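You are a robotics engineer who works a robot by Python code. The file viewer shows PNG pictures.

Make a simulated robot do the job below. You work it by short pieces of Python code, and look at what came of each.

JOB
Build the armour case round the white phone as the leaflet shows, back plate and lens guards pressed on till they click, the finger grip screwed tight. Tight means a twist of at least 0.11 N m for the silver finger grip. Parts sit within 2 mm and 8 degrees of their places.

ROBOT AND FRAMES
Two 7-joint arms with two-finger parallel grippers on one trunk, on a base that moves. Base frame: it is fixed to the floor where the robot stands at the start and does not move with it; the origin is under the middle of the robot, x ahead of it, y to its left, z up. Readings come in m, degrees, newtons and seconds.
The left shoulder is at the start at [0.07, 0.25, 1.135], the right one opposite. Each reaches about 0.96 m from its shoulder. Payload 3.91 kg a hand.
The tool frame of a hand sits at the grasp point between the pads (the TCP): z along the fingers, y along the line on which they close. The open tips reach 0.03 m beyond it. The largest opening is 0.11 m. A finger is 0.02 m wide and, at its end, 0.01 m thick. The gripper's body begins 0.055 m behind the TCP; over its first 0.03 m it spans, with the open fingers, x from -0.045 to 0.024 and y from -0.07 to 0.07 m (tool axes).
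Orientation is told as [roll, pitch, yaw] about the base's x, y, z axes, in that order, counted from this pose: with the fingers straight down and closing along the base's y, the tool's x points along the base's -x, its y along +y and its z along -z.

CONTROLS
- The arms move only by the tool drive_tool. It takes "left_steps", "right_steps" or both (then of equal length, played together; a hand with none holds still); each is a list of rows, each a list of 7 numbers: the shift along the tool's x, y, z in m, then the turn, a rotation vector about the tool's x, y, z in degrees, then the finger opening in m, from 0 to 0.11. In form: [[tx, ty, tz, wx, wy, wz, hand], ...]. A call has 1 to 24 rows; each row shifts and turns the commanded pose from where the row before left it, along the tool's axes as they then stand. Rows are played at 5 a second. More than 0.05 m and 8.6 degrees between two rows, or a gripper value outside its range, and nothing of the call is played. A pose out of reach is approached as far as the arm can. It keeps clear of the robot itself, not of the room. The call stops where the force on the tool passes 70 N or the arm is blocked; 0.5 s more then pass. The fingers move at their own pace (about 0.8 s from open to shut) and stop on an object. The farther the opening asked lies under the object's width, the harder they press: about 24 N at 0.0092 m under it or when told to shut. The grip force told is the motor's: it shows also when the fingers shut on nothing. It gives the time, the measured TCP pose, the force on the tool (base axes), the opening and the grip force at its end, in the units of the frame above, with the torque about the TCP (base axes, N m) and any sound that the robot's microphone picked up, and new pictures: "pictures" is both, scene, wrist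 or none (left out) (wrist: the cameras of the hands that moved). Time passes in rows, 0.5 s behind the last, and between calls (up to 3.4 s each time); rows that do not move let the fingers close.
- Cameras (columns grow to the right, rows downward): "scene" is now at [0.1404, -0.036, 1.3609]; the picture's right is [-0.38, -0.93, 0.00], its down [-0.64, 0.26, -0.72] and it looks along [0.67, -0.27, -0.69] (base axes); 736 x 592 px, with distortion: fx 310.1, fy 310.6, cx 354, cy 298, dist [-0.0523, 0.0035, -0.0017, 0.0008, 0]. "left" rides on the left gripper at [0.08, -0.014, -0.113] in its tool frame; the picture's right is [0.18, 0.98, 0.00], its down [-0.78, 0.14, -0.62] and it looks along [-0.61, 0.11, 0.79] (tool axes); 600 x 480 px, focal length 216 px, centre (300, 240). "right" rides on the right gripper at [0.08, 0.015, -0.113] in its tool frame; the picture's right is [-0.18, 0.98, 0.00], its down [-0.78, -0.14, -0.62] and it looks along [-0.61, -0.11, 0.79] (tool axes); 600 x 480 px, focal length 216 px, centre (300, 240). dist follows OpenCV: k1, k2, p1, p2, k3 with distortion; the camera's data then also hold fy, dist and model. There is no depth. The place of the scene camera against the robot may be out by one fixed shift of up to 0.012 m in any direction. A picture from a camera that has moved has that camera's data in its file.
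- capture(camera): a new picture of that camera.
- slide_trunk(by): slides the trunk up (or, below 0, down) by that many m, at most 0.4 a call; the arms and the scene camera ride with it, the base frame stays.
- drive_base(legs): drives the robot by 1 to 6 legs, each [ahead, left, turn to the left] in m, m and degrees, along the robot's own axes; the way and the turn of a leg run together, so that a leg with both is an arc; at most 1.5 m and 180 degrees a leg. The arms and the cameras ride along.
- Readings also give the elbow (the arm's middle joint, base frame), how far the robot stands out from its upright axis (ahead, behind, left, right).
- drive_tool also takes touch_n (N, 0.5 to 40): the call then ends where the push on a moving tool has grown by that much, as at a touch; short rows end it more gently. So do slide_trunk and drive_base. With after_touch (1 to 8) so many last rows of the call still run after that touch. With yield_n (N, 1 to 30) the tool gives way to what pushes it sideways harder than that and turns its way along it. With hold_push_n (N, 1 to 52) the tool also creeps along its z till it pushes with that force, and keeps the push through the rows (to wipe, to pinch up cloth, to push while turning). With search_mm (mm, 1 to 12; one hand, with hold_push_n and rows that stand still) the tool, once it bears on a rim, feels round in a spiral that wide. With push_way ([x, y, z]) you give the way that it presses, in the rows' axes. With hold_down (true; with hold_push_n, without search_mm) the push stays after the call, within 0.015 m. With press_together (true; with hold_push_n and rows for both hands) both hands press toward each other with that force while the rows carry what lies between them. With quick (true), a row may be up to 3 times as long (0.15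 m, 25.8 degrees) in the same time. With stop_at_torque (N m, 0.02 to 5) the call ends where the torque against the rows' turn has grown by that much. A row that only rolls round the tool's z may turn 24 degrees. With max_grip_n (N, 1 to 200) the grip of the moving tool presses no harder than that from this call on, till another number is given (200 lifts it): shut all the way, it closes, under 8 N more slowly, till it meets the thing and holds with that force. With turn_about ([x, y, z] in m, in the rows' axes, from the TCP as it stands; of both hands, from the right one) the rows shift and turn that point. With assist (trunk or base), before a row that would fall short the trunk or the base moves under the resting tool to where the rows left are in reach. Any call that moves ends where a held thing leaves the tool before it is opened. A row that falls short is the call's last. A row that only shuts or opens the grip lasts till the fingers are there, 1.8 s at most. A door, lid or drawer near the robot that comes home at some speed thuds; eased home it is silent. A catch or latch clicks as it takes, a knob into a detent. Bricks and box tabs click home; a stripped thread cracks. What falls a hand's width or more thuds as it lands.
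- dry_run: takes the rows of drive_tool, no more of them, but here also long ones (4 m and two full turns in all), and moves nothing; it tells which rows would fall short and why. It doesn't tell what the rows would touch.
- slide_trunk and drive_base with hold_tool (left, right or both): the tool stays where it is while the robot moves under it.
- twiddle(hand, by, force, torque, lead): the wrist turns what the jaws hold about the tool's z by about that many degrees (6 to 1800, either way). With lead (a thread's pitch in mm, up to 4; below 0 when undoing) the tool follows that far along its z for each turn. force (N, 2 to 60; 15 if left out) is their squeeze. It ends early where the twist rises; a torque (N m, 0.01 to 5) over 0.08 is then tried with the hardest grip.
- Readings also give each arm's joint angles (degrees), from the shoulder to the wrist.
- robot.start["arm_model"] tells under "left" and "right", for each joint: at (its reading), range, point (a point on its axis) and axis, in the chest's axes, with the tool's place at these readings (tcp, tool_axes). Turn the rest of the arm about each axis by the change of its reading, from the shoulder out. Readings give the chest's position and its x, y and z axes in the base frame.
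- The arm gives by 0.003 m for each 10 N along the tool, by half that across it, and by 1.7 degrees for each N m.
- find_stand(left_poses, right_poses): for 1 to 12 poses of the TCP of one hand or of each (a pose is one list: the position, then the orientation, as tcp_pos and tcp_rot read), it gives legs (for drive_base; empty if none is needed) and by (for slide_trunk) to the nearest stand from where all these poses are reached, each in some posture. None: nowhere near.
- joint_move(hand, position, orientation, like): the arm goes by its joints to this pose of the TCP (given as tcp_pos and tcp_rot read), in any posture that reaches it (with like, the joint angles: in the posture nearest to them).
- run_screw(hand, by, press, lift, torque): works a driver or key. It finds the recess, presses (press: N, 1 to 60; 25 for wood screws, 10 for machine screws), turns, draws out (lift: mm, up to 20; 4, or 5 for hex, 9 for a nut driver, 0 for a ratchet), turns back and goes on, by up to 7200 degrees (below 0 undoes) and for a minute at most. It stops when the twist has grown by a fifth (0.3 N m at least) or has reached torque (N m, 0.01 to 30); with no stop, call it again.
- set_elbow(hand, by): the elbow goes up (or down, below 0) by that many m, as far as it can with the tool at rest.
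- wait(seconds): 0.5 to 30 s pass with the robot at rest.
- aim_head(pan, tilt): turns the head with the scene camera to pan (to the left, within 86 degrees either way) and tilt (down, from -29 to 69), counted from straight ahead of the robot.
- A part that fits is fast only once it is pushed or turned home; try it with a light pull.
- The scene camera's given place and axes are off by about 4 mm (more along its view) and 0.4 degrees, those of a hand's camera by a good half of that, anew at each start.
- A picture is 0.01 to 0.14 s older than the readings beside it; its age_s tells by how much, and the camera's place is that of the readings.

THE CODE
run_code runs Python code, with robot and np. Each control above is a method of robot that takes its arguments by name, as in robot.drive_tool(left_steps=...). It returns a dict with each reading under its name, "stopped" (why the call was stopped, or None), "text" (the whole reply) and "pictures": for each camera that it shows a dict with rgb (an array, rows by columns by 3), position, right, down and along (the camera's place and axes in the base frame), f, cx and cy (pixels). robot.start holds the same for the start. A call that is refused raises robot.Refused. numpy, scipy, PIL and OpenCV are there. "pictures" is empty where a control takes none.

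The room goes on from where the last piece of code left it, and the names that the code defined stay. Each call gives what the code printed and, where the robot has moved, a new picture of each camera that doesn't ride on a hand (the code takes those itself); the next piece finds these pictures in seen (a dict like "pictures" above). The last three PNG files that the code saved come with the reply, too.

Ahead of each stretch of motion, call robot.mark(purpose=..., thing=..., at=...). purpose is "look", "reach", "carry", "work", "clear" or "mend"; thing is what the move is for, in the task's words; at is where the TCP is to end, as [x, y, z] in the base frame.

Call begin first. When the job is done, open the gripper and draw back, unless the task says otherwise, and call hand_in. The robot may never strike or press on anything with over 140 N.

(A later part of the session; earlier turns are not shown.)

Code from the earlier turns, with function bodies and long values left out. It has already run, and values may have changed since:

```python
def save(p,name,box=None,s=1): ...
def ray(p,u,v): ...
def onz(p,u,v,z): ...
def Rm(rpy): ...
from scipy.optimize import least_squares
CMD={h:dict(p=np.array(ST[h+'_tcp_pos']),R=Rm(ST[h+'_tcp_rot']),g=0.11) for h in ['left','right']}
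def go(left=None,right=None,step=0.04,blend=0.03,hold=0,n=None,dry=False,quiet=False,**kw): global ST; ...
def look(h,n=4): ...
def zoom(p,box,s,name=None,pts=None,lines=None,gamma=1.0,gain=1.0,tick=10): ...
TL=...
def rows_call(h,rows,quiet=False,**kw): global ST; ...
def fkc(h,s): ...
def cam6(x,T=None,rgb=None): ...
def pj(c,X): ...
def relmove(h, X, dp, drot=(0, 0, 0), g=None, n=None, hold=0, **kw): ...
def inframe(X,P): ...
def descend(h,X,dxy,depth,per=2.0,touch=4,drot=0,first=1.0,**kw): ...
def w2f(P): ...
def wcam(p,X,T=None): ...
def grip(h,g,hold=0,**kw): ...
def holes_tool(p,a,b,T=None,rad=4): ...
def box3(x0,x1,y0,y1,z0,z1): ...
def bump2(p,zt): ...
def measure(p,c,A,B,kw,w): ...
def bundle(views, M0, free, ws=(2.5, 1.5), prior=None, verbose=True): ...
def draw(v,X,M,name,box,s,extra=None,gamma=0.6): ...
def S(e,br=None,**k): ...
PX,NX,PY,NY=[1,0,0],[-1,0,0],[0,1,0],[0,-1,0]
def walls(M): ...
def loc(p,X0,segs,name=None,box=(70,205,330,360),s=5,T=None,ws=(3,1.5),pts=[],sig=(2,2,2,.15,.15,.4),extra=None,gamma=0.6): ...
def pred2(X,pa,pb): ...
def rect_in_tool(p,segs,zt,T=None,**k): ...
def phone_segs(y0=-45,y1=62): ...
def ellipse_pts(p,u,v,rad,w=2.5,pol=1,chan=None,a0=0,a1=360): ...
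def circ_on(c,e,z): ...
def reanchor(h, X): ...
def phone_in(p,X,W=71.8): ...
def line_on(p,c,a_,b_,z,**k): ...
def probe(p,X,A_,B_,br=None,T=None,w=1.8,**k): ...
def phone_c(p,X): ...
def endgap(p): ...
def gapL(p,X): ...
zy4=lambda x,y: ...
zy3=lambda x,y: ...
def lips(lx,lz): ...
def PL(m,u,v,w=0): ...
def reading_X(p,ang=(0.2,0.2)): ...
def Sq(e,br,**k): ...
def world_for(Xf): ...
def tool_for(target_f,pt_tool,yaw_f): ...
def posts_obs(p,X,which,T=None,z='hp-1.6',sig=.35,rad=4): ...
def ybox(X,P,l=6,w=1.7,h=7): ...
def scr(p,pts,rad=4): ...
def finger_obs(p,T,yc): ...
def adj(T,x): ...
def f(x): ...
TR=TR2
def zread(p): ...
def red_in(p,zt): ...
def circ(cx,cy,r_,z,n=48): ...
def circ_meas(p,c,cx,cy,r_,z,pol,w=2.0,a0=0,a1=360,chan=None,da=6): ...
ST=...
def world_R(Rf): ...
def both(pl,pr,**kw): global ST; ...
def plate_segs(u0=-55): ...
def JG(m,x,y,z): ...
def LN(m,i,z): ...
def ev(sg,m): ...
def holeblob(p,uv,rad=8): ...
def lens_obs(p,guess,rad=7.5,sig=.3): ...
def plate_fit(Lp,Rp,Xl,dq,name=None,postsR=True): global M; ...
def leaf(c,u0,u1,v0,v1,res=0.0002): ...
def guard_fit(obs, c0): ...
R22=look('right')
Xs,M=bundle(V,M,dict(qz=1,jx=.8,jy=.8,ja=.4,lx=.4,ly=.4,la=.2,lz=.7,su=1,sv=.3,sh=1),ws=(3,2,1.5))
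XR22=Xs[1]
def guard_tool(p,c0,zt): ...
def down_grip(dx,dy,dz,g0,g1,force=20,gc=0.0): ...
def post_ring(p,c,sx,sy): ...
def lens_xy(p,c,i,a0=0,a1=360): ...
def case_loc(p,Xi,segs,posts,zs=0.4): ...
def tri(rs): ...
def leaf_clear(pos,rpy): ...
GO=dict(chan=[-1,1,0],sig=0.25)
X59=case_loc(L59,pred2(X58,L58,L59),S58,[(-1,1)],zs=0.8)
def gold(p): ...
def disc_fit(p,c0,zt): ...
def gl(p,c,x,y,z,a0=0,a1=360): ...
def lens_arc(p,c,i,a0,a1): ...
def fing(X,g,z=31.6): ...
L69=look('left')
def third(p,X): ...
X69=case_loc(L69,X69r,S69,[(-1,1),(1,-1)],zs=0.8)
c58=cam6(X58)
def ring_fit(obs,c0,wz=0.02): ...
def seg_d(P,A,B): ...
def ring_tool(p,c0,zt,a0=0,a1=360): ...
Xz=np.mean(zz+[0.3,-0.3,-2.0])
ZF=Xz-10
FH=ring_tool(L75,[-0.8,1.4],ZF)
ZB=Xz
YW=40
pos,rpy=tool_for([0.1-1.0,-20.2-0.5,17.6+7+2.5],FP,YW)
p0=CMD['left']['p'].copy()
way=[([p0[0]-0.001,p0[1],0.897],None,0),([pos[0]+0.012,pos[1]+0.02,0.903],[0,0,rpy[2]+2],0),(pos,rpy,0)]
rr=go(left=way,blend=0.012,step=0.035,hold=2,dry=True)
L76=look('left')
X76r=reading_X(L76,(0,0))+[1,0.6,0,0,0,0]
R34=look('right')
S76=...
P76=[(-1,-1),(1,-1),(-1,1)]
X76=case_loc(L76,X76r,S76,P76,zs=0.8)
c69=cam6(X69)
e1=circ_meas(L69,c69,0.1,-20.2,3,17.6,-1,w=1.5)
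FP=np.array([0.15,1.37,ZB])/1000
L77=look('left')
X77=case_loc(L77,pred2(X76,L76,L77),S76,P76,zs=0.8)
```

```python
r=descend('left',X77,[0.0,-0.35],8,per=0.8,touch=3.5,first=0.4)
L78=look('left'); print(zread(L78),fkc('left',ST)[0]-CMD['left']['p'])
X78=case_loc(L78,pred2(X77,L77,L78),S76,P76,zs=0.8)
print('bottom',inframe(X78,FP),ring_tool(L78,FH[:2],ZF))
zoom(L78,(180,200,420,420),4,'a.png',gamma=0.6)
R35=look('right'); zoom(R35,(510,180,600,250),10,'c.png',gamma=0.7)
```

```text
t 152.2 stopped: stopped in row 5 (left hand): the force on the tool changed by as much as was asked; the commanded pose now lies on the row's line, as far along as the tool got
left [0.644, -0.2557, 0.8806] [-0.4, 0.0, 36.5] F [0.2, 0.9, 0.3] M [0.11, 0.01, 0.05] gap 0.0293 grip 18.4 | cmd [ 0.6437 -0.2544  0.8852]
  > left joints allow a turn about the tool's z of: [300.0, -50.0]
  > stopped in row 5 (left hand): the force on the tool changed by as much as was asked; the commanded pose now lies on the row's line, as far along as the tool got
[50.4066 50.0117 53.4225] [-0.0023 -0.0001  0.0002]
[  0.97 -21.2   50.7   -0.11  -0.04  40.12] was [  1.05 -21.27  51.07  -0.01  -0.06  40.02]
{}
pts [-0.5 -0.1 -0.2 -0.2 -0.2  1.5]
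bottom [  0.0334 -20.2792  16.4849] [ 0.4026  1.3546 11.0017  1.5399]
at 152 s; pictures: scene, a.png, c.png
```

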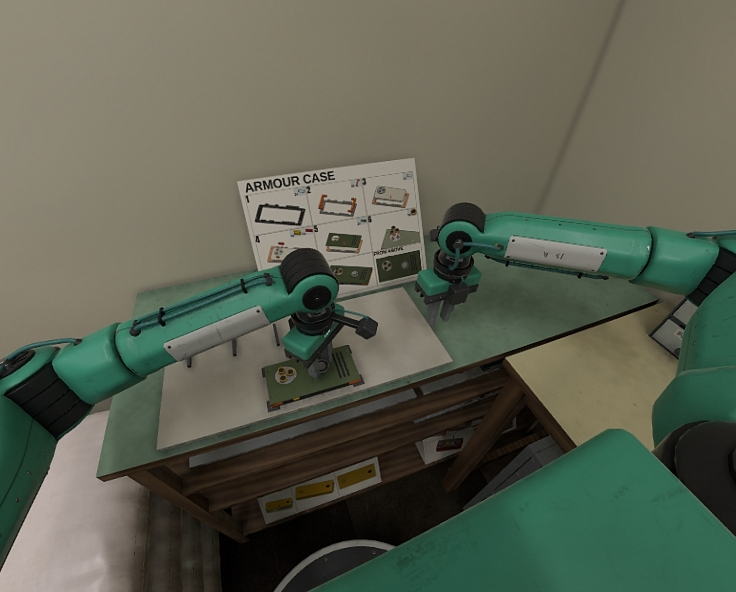

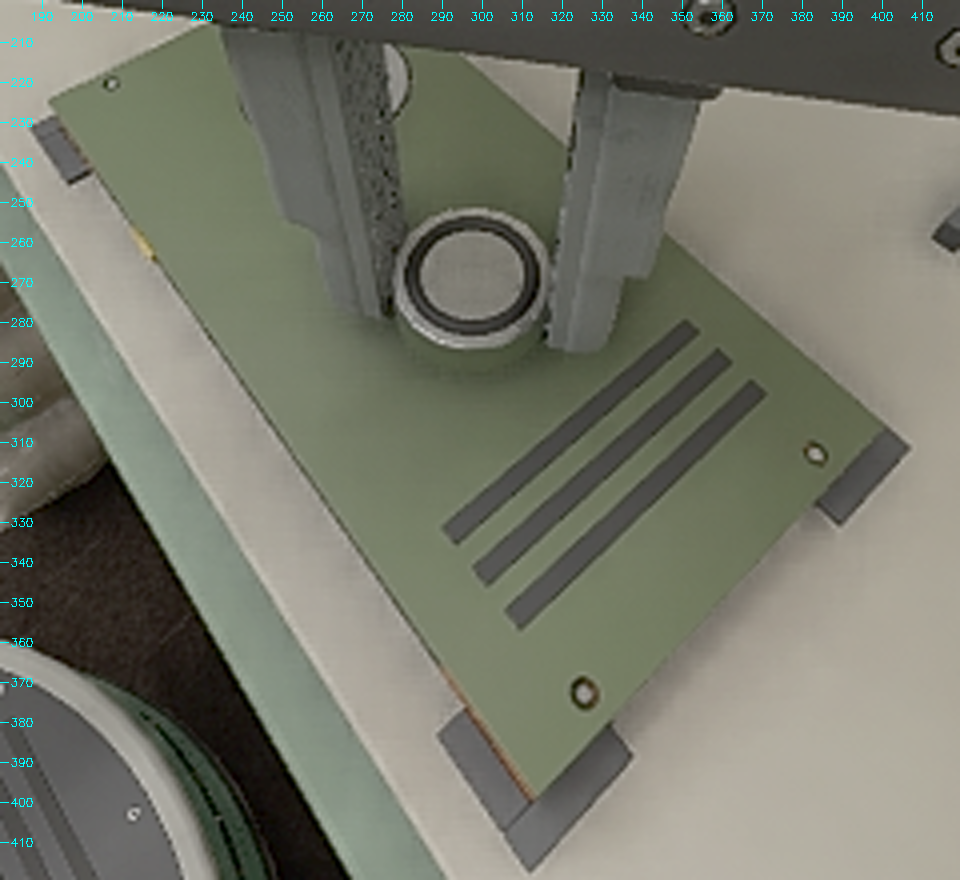

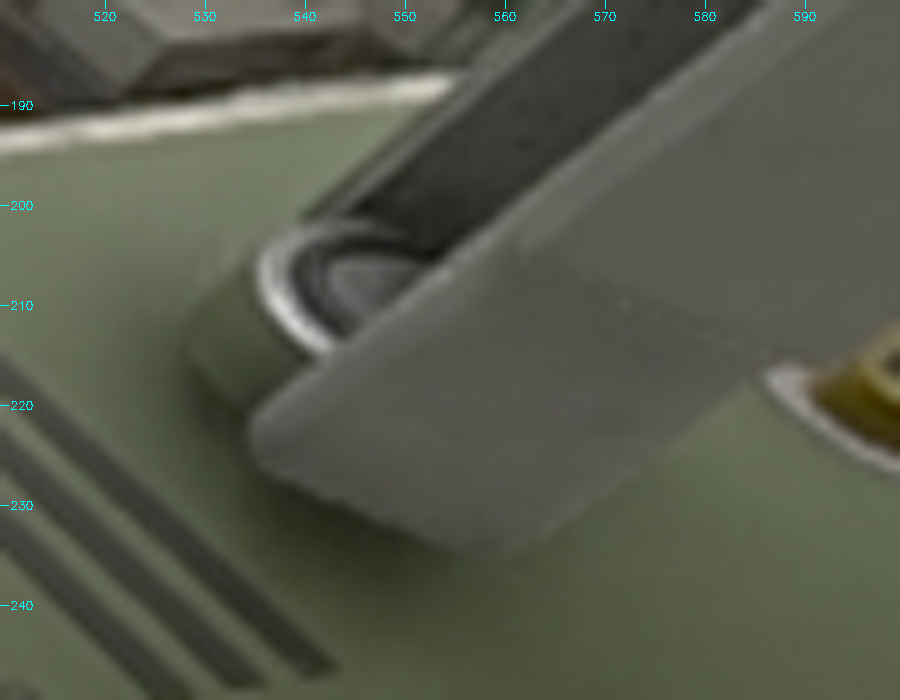

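```python
robot.mark(purpose='work',thing='silver finger grip (screw it on)',at=[0.644,-0.2557,0.877])
r=rows_call('left',[[0,0,0,0,0,8.5,0]]*11,hold_push_n=2.5,turn_about=[0.0009,0,0],stop_at_torque=0.1)
L79=look('left'); print(zread(L79),fkc('left',ST)[0]-CMD['left']['p']); X79r=reading_X(L79,(0,0))+[0.5,0,0,0,0,0]; print(X79r)
print(ring_tool(L79,FH[:2],ZF))
S79=[S('Q(-55,qw),Q(25,qw)',PX,chan=[-0.5,1,-0.5],sig=0.35),S('Q(35,-qw),Q(65,-qw)',PX),S('Q(ql,-40),Q(ql,40)',NY,**GO)]
draw(dict(p=L79,segs=S79),X79r,M,'b.png',(100,190,460,450),3);
R36=look('right'); zoom(R36,(440,170,600,290),6,'c.png',gamma=0.7)
```

```text
t 154.8 stopped: None
left [0.6429, -0.2561, 0.8797] [-0.2, -0.5, -56.8] F [2.6, -3.1, 3.5] M [-0.03, -0.06, -0.03] gap 0.0293 grip 18.9 | cmd [ 0.6436 -0.2548  0.8834]
  > left joints allow a turn about the tool's z of: [200.0, -140.0]
[49.5066 49.8609 53.409 ] [-0.0023 -0.0018  0.0002]
[ -2.1908 -21.1841  49.6838   0.       0.     -53.4721]
[ 0.3479  1.3295 10.9838  1.5634]
at 155 s; pictures: scene, b.png, c.png
```

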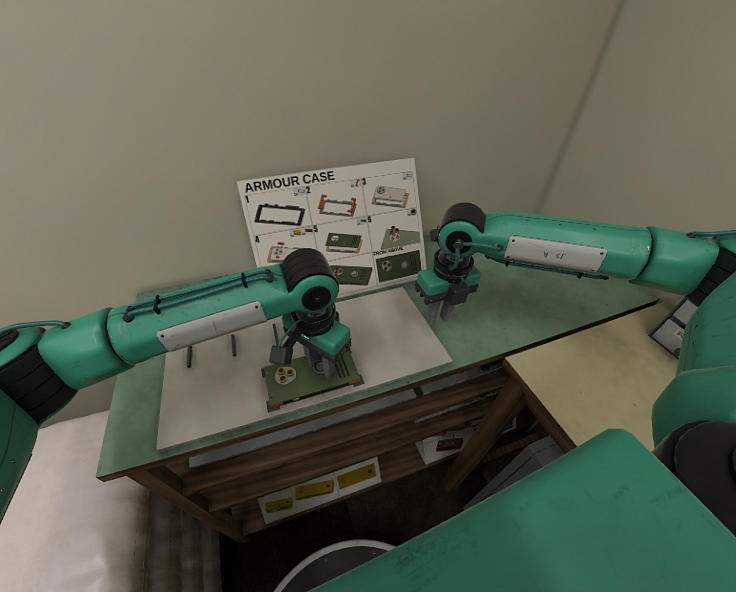

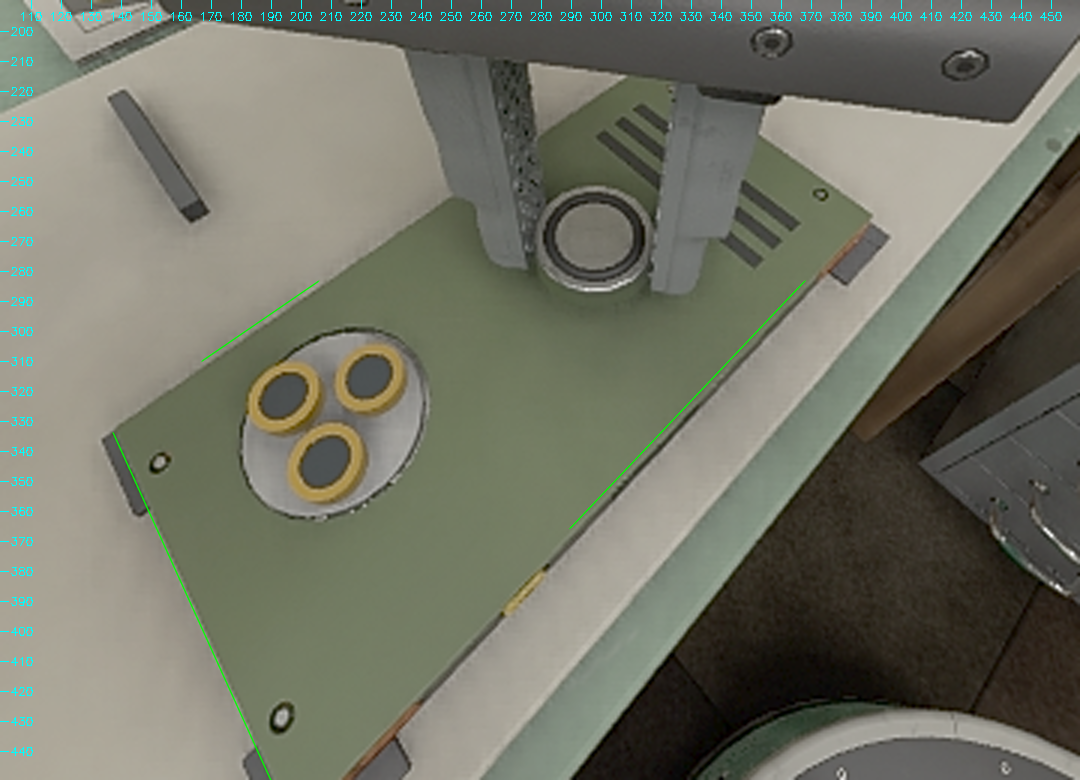

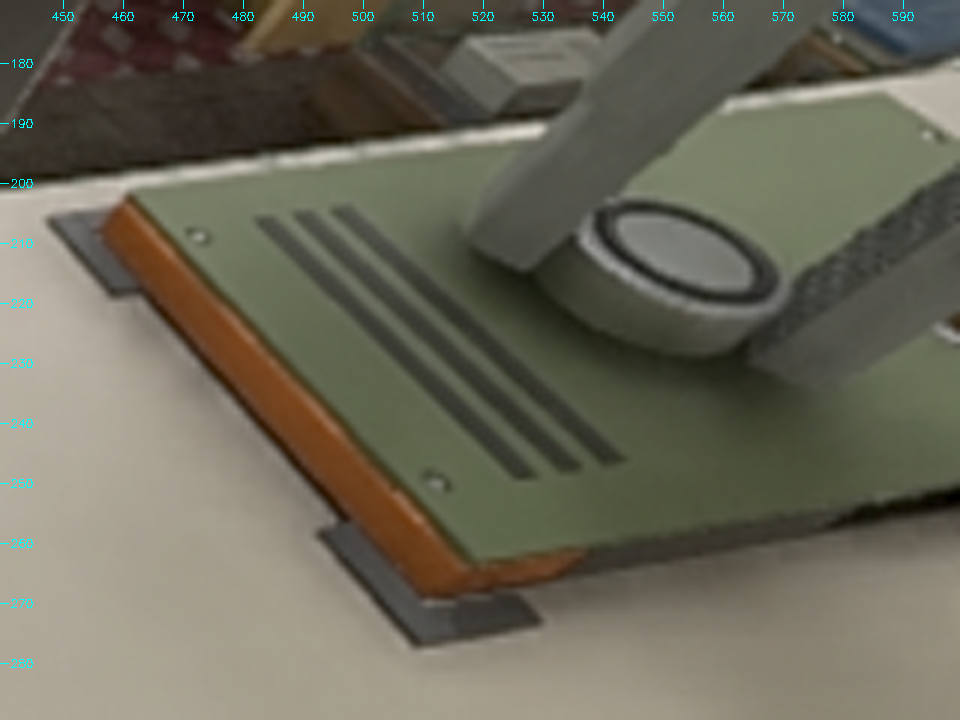

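```python
P79=[(-1,-1),(1,1),(-1,1)]
X79=case_loc(L79,X79r+[1.3,0,0,0,0,0],S79,P79,zs=1.5); print('bottom',inframe(X79,FP))
r=robot.twiddle(hand='left',by=360,force=15,torque=0.15,lead=1.0); ST=r; print(r['text'])
L80=look('left'); print(zread(L80)); X80r=reading_X(L80,(0,0))+[1.3,0,0,0,0,0]; print(X80r)
save(L80,'a.png',s=2)
R37=look('right'); zoom(R37,(440,170,600,290),6,'c.png',gamma=0.7)
```

```text
[ -1.03 -21.06  48.62   0.71  -0.   -53.46] was [ -0.89 -21.07  51.06   0.     0.   -53.47]
{}
pts [-0.9  1.6  1.2  0.1  1.2  1.1]
bottom [  0.3274 -19.8758  14.4235]
time_s: 167.0
left_tcp_pos: [0.6435, -0.2563, 0.8796]
left_tcp_rot: [0.0, 0.2, 122.6]
left_ft_force: [0.1, 0.3, -0.9]
left_mean force: [0.23, 0.23, 0.15]
left_moment: [-0.02, -0.04, -0.05]
left_finger_gap: 0.0449
left_grasp_force: 0.0
left_joint angles: [78.9, 5.3, -87.8, 97.5, 78.9, -92.3, -145.9]
left_elbow: [0.6286, 0.1163, 1.0568]
right_tcp_pos: [0.6542, -0.5204, 0.8957]
right_tcp_rot: [-0.1, 0.2, 177.1]
right_ft_force: [0.5, 0.0, 0.1]
right_mean force: [-0.07, 0.22, -0.01]
right_moment: [0.0, 0.01, 0.02]
right_finger_gap: 0.0212
right_grasp_force: 0.2
right_joint angles: [81.3, 71.4, -87.4, 118.2, -95.3, 86.1, 49.9]
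right_elbow: [0.3852, -0.774, 1.1138]
trunk travel left (down, up): [-0.571, 0.369]
robot x, y, heading: [0.1663, -0.1516, 0.4]
stands out: [0.593, 0.29, 0.322, 0.699]
chest position: [0.1724, -0.1551, 1.1356]
chest axes: [[1.0, 0.0033, -0.0036], [-0.0033, 1.0, 0.0018], [0.0036, -0.0018, 1.0]]
head pan, tilt: [-22.0, 43.7]
fingers rolled: 360.0
strokes: 3
[49.4066 49.2281 52.3536]
[  3.7348 -19.8123  49.3174   0.       0.     125.9279]
at 167 s; pictures: scene, a.png, c.png
```

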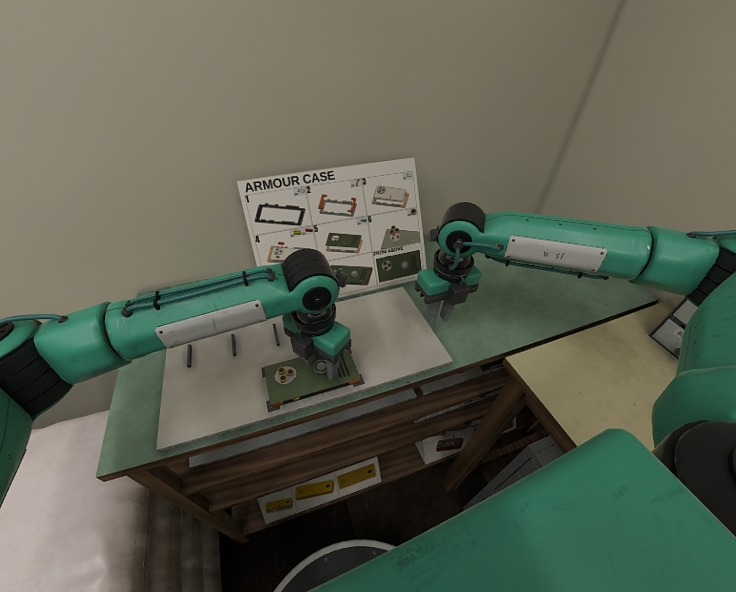

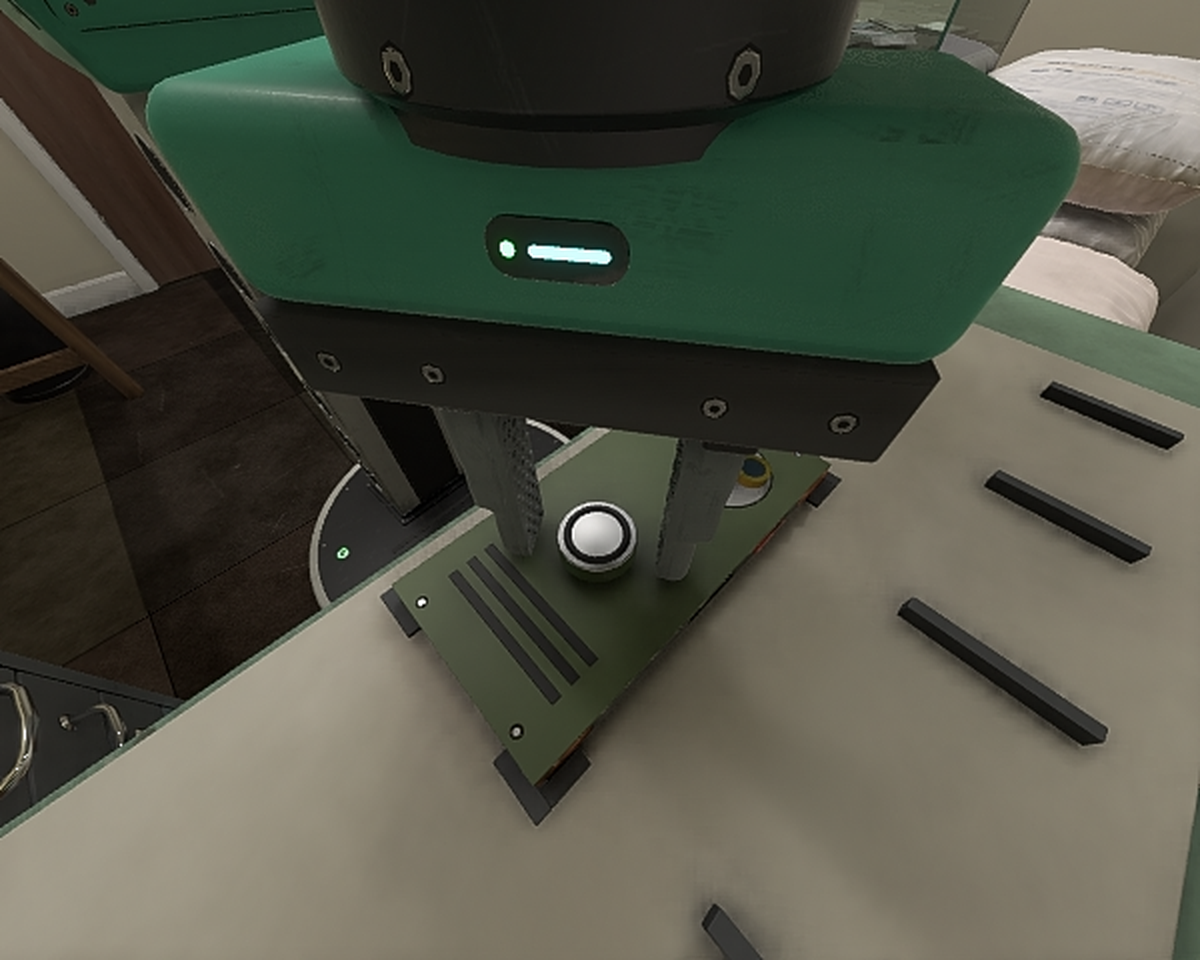

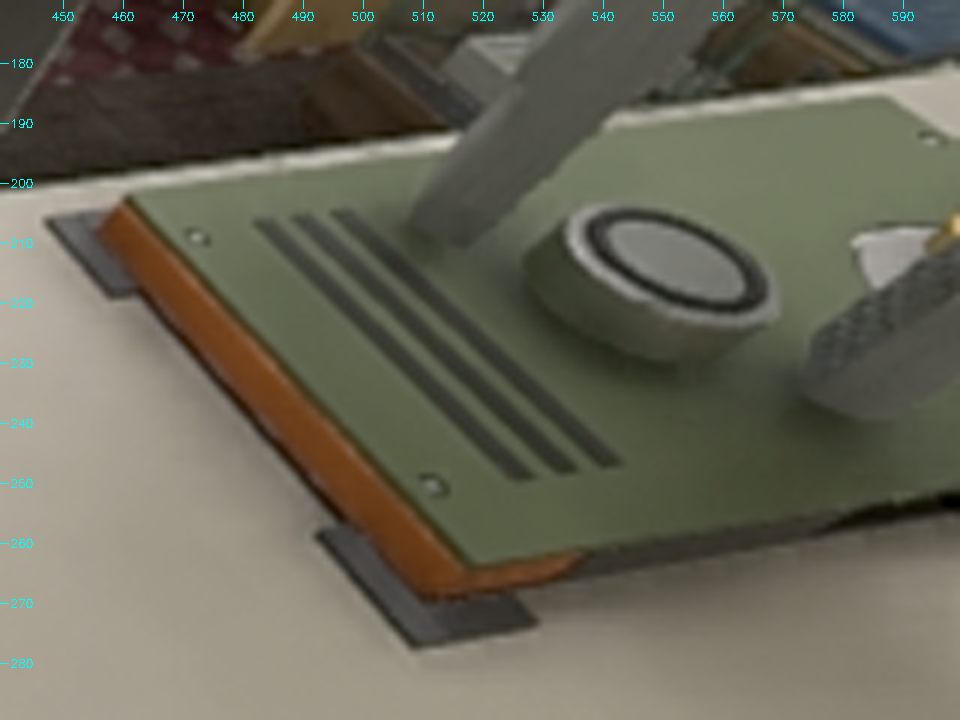

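```python
SR=[S('Q(-80,qw),Q(-35,qw)',NX),S('Q(-ql,-40),Q(-ql,40)',PY,**GO),S('Q(-83,-qw),Q(-64,-qw)',NX,**GO),S('Q(-55,-qw),Q(-18,-qw)',NX),S('Q(55,qw),Q(80,qw)',NX)]
def rloc(p):
    Xi=pred2(XR22,R22,p)
    for it in range(2):
        Xi=bundle([dict(p=p,X=Xi,segs=SR,T=TR,sig=(2,2,1,.15,.15,.5))],M,{},ws=(3.5,2),verbose=False)[0][0]
    return Xi
def ringz(p,c,z0):
    x=np.array([0.1,-20.2,z0])
    for w in (3,2,1.5):
        e=circ_meas(p,c,x[0],x[1],11,x[2],0,w=w)
        f=lambda x:np.r_[np.hypot(*(np.array([onz(c,*q,x[2]/1000)[:2] for q in e])*1000-x[:2]).T)-11,(x[:2]-[0.1,-20.2])*1.0]
        x=least_squares(f,x,loss='soft_l1',f_scale=0.3).x
    return x
for p in (R36,R37):
    Xr=rloc(p); c=cam6(Xr,TR); o=ringz(p,c,25.5); print(np.round(Xr,2),o)
draw(dict(p=R37,segs=SR,T=TR),Xr,M,'a.png',(440,170,600,290),6,extra=[circ(o[0],o[1],11,o[2]),circ(0.1,-20.2,14.8,12.8)]);
S80=[S('Q(-80,qw),Q(-45,qw)',NX),S('Q(-ql,-22),Q(-ql,22)',NY),S('Q(-83,-qw),Q(-64,-qw)',NX,**GO),S('Q(-55,-qw),Q(25,-qw)',NX,chan=[-0.5,1,-0.5],sig=0.35),S('Q(5,qw),Q(50,qw)',NX)]
X80=case_loc(L80,X80r-[1.8,0,0,0,0,0],S80,[(-1,-1),(1,-1)],zs=1.0); print(ringz(L80,cam6(X80),25),ring_tool(L80,[0,1.4],X80[2]-25))
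```

```text
[  27.36 -280.26   65.72    0.17    0.07 -179.5 ] [  0.0481 -20.0176  26.4759]
[  27.19 -279.58   65.86    0.18    0.15 -179.42] [  0.0086 -20.0693  25.2072]
[  1.94 -20.28  49.39   0.04   0.05 125.86] was [  1.98 -20.2   50.     0.     0.   125.93]
{}
  big 0 Q(-ql,-22),Q(-ql,22) [-0.   -0.36]
pts [-1.2  1.5 -0.2  0.8]
[  1.1608 -20.7245  25.4726] [-1.1826  1.2955 11.0242  1.5002]
at 167 s; pictures: a.png
```

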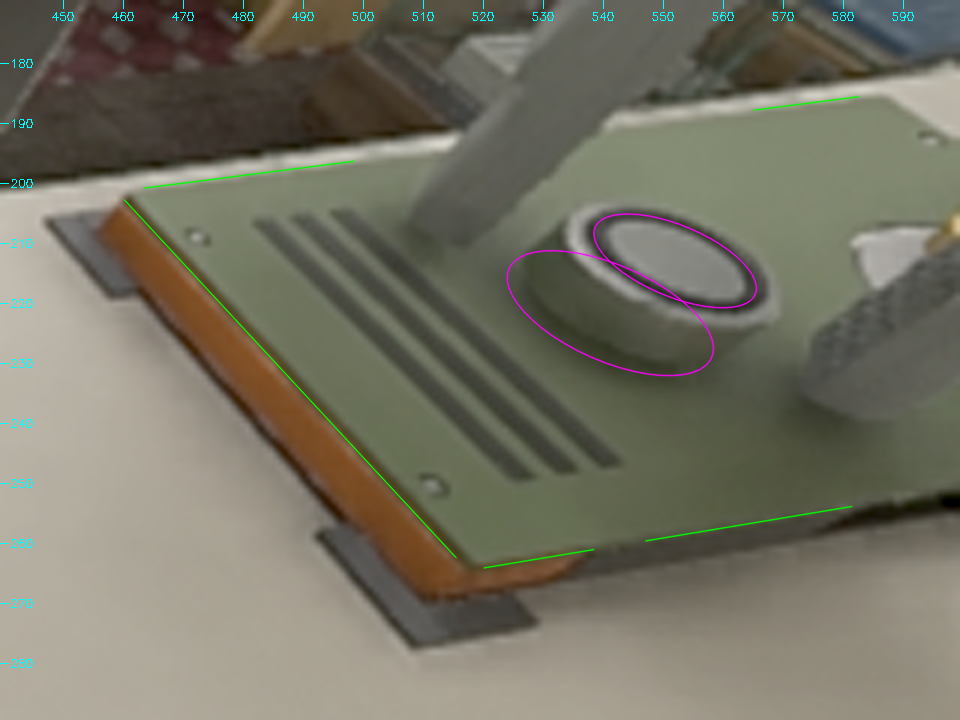

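```python
robot.mark(purpose='work',thing='silver finger grip (screw it tight)',at=[0.6435,-0.2563,0.877])
r=robot.twiddle(hand='left',by=1080,force=15,torque=0.15,lead=1.2); ST=r; print(r['text'])
L81=look('left'); print(zread(L81)); X81r=reading_X(L81,(0,0)); print(X81r)
save(L81,'b.png',s=2)
R38=look('right'); Xr=rloc(R38); c=cam6(Xr,TR); o=ringz(R38,c,23); print(np.round(Xr,2),o)
draw(dict(p=R38,segs=SR,T=TR),Xr,M,'a.png',(440,170,600,290),6,extra=[circ(o[0],o[1],11,o[2]),circ(0.1,-20.2,14.8,12.8)]);
```

```text
time_s: 200.4
left_tcp_pos: [0.6425, -0.2559, 0.8775]
left_tcp_rot: [-0.8, -0.5, -67.6]
left_ft_force: [0.1, 0.5, -0.3]
left_mean force: [-0.09, -0.48, 0.14]
left_moment: [-0.03, -0.01, 0.0]
left_finger_gap: 0.0457
left_grasp_force: 0.1
left_joint angles: [61.5, 2.2, -69.7, 97.4, 62.7, -109.4, 17.3]
left_elbow: [0.5913, 0.0953, 0.9514]
right_tcp_pos: [0.6542, -0.5204, 0.8956]
right_tcp_rot: [-0.1, 0.1, 177.1]
right_ft_force: [1.0, -0.9, -0.3]
right_mean force: [-0.09, -0.14, 0.5]
right_moment: [-0.02, 0.02, 0.01]
right_finger_gap: 0.0212
right_grasp_force: 0.1
right_joint angles: [81.3, 71.4, -87.4, 118.1, -95.3, 86.1, 49.9]
right_elbow: [0.3852, -0.774, 1.1138]
trunk travel left (down, up): [-0.57, 0.37]
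robot x, y, heading: [0.1663, -0.1516, 0.4]
stands out: [0.593, 0.29, 0.316, 0.699]
chest position: [0.1723, -0.1551, 1.1356]
chest axes: [[1.0, 0.0033, -0.0035], [-0.0033, 1.0, 0.0018], [0.0035, -0.0018, 1.0]]
head pan, tilt: [-22.0, 43.7]
fingers rolled: 609.0
strokes: 6
stopped: the twist at the wrist rose to the torque asked for
[47.3066 48.3246 50.522 ]
[ -2.9633 -19.273   47.8156   0.       0.     -64.2721]
[  25.65 -280.58   66.33    0.27    0.12 -179.73] [  0.0253 -20.0798  23.1757]
at 200 s; pictures: scene, b.png, a.png
```

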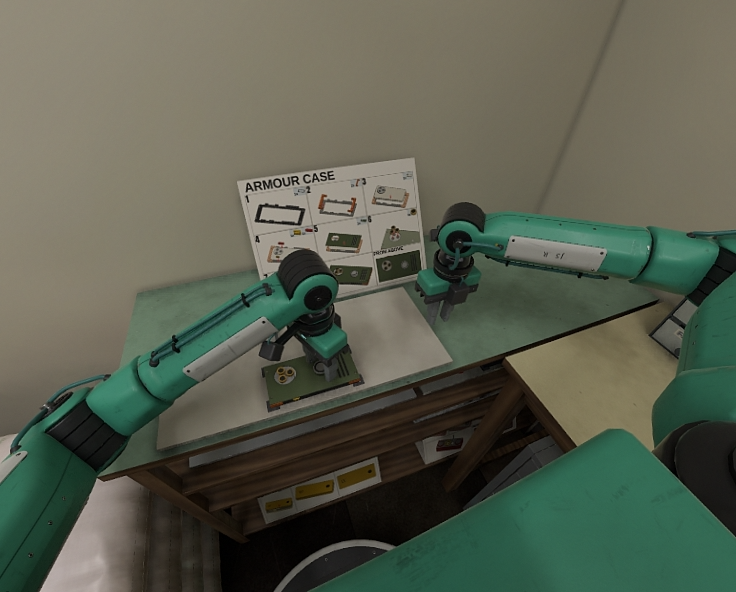

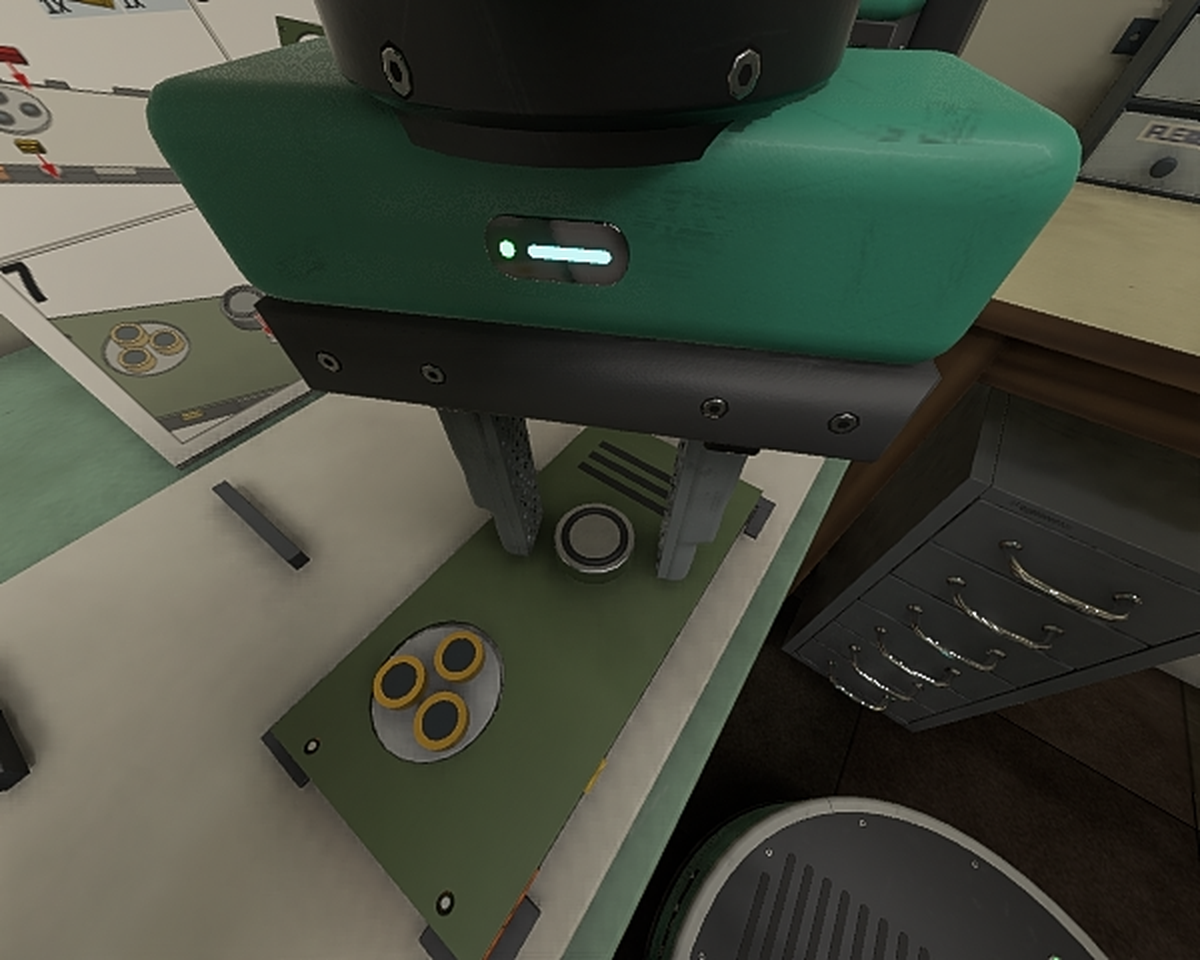

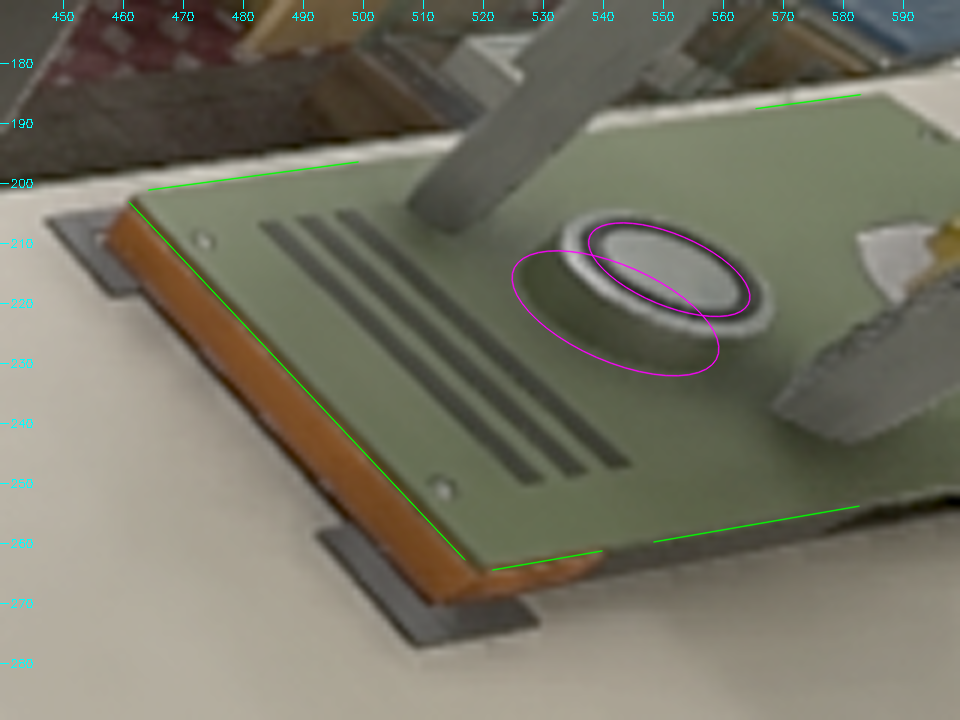

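```python
CMD['left']=dict(p=np.array(ST['left_tcp_pos']),R=Rm([0,0,ST['left_tcp_rot'][2]]),g=0.0455)
S81=[S('Q(-55,qw),Q(25,qw)',PX,chan=[-0.5,1,-0.5],sig=0.35),S('Q(-5,-qw),Q(75,-qw)',PX),S('Q(ql,-22),Q(ql,22)',PY)]
X81=case_loc(L81,X81r+[1,-1.5,0,0,0,0],S81,[(1,1),(-1,1)],zs=1.5)
c=cam6(X81); X81=loc(L81,X81,S81,pts=[post_ring(L81,c,*q) for q in [(1,1),(-1,1)]],sig=(2,2,2,.6,.6,.4)); c=cam6(X81)
G=[gl(L81,c,*LN(M,i,0)[:2],17.5) for i in range(3)]; print(np.round(G,2),np.mean(G,0)[:2]); print(ringz(L81,c,23))
draw(dict(p=L81,segs=S81),X81,M,'a.png',(120,200,400,480),4);
p0=CMD['left']['p'].copy()
way=[([p0[0],p0[1],0.93],None,0.0455),([0.60,-0.06,0.99],None,0.05)]
go(left=way,blend=0.03,dry=True);
```

```text
[ -2.03 -20.59  46.74  -0.09  -0.04 -64.53] was [ -2.06 -20.62  48.17   0.     0.   -64.27]
{}
pts [ 1.7 -0.4  0.1 -0.7]
[ -1.89 -20.42  47.28  -0.46  -0.18 -64.55] was [ -2.03 -20.59  46.74  -0.09  -0.04 -64.53]
{}
pts [ 1.1 -0.4  0.5 -1. ]
[[10.89 38.41  5.25  0.1 ]
 [20.09 54.36  5.27  0.12]
 [ 1.67 54.29  5.24  0.08]] [10.8831 49.0181]
[ -0.8296 -19.084   22.6184]
9 every row is in reach
at 200 s; pictures: scene, a.png
```

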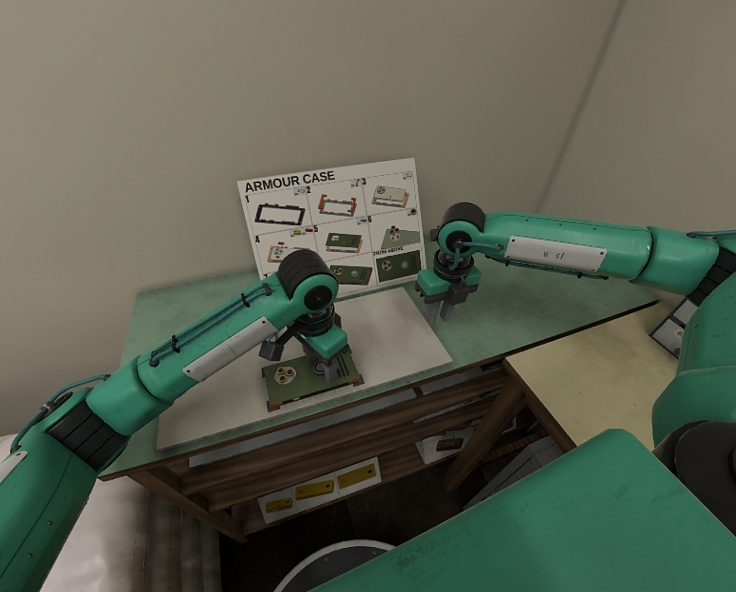

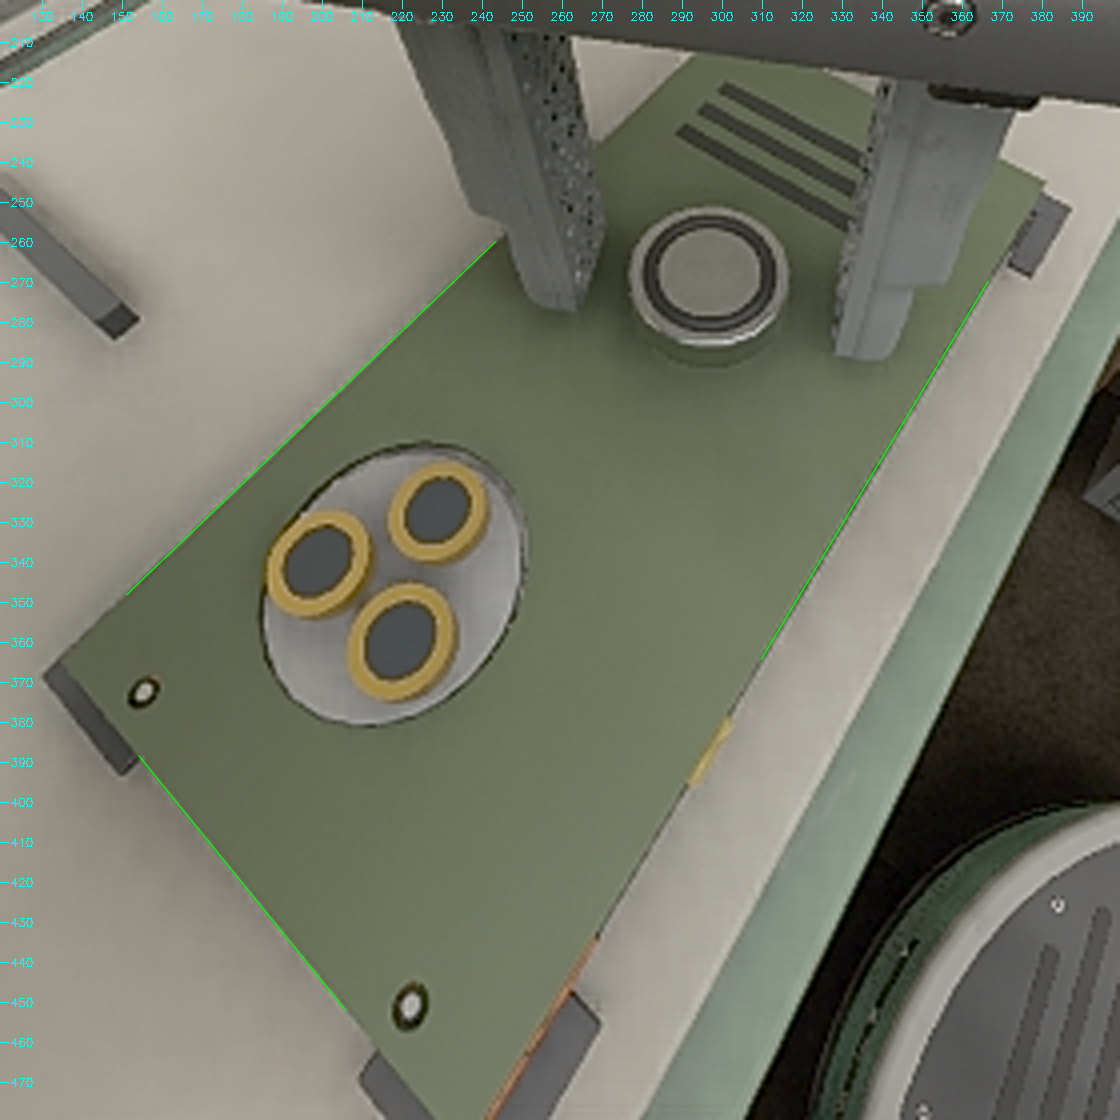

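```python
way=[([p0[0],p0[1],0.935],None,0.0455),([0.59,-0.16,0.985],None,0.0455)]
robot.mark(purpose='clear',thing='finished armour case',at=[0.59,-0.16,0.985])
r=go(left=way,blend=0.03,step=0.03)
L82=look('left'); R39=look('right'); sc=look('scene')
save(L82,'a.png',s=2); zoom(R39,(440,170,600,290),6,'b.png',gamma=0.7); zoom(sc,(235,235,435,425),5,'c.png',gamma=0.8,tick=20)
Xr=rloc(R39); print(np.round(Xr,2),ringz(R39,cam6(Xr,TR),23))
```

```text
t 202.4 stopped: None
left [0.59, -0.1581, 0.983] [-0.8, -0.6, -67.5] F [-0.8, 0.3, -0.2] M [0.0, 0.01, -0.01] gap 0.0457 grip 0.1 | cmd [ 0.59  -0.16   0.985]
  > left joints allow a turn about the tool's z of: [200.0, -140.0]
[  25.53 -281.45   66.33    0.15    0.05 -179.9 ] [  0.2938 -20.0148  23.3251]
at 202 s; pictures: scene, a.png, b.png, c.png
```

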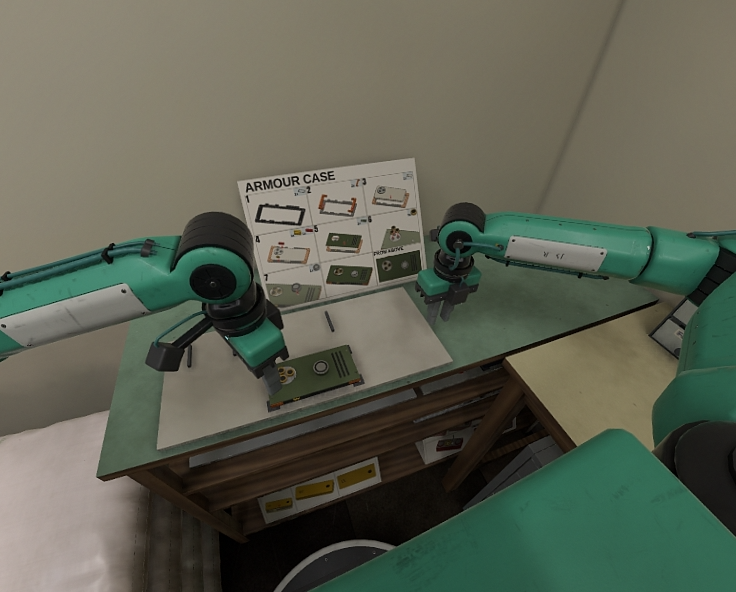

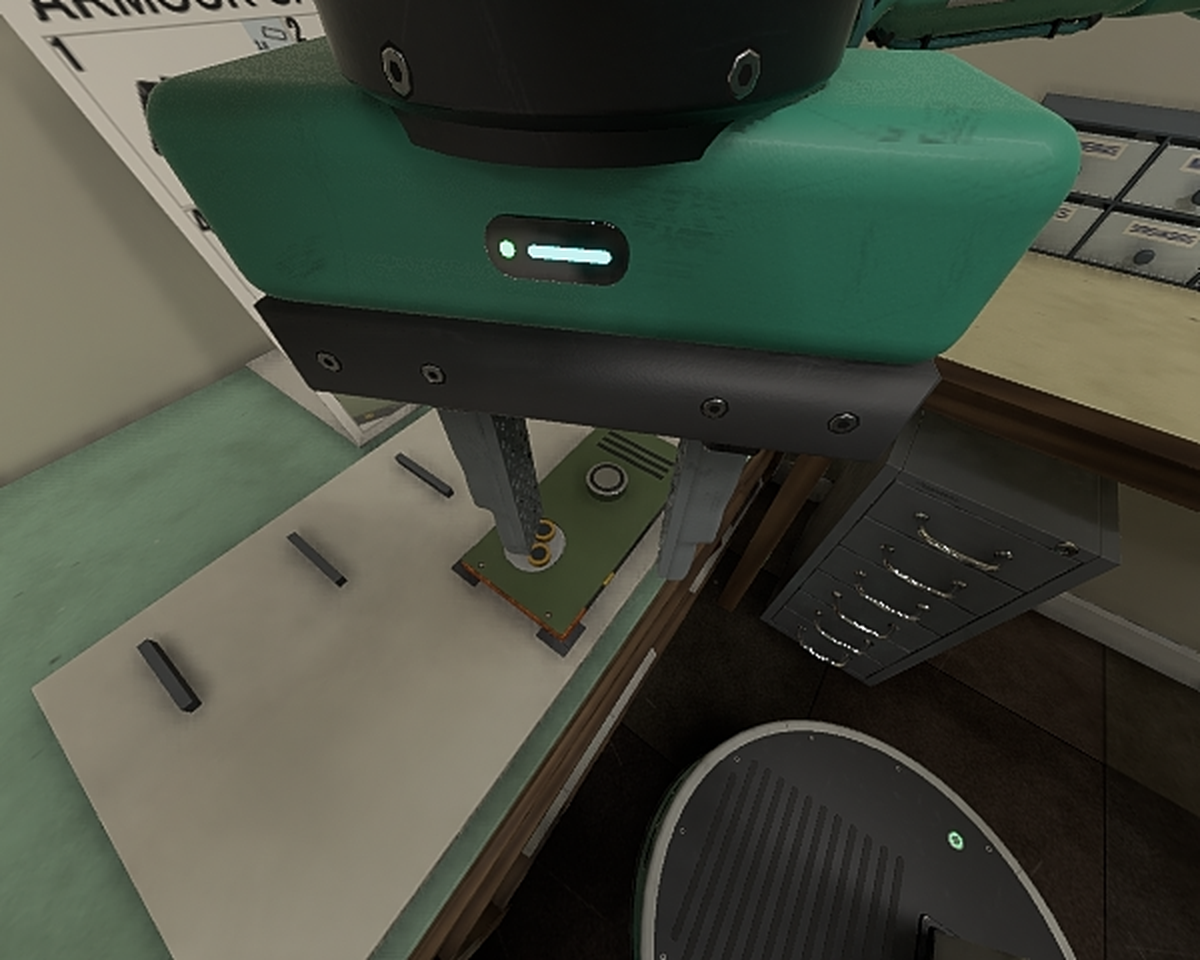

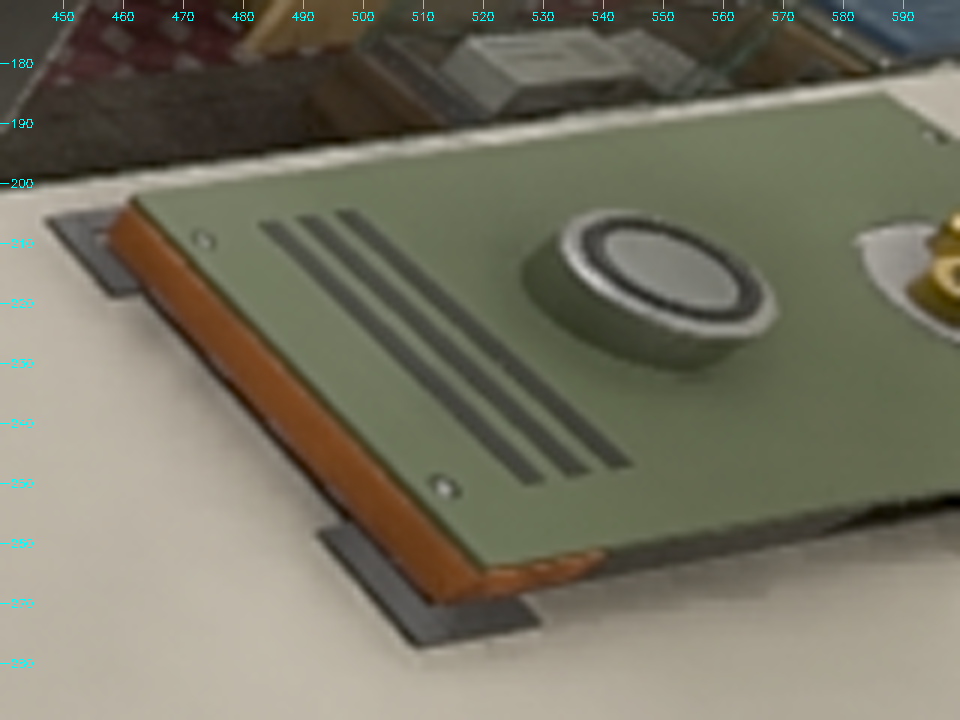

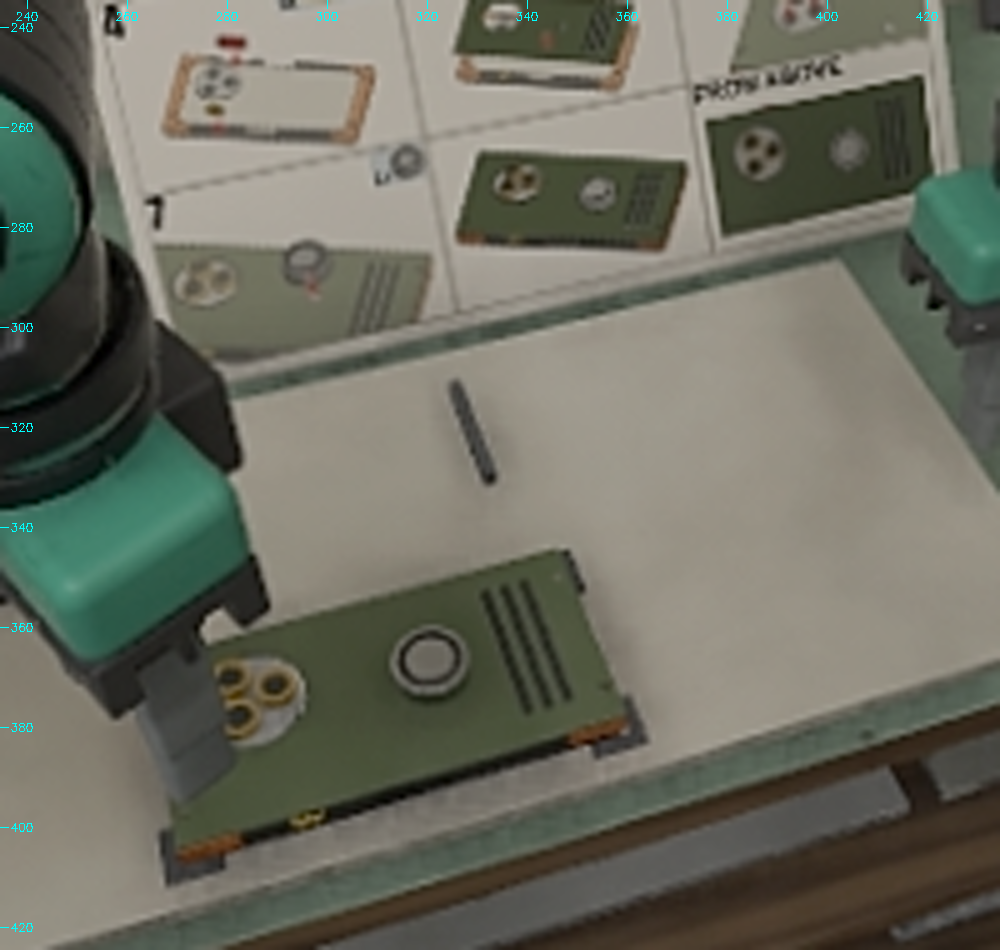

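Request:
hand_in()

```text
Handed in.
```

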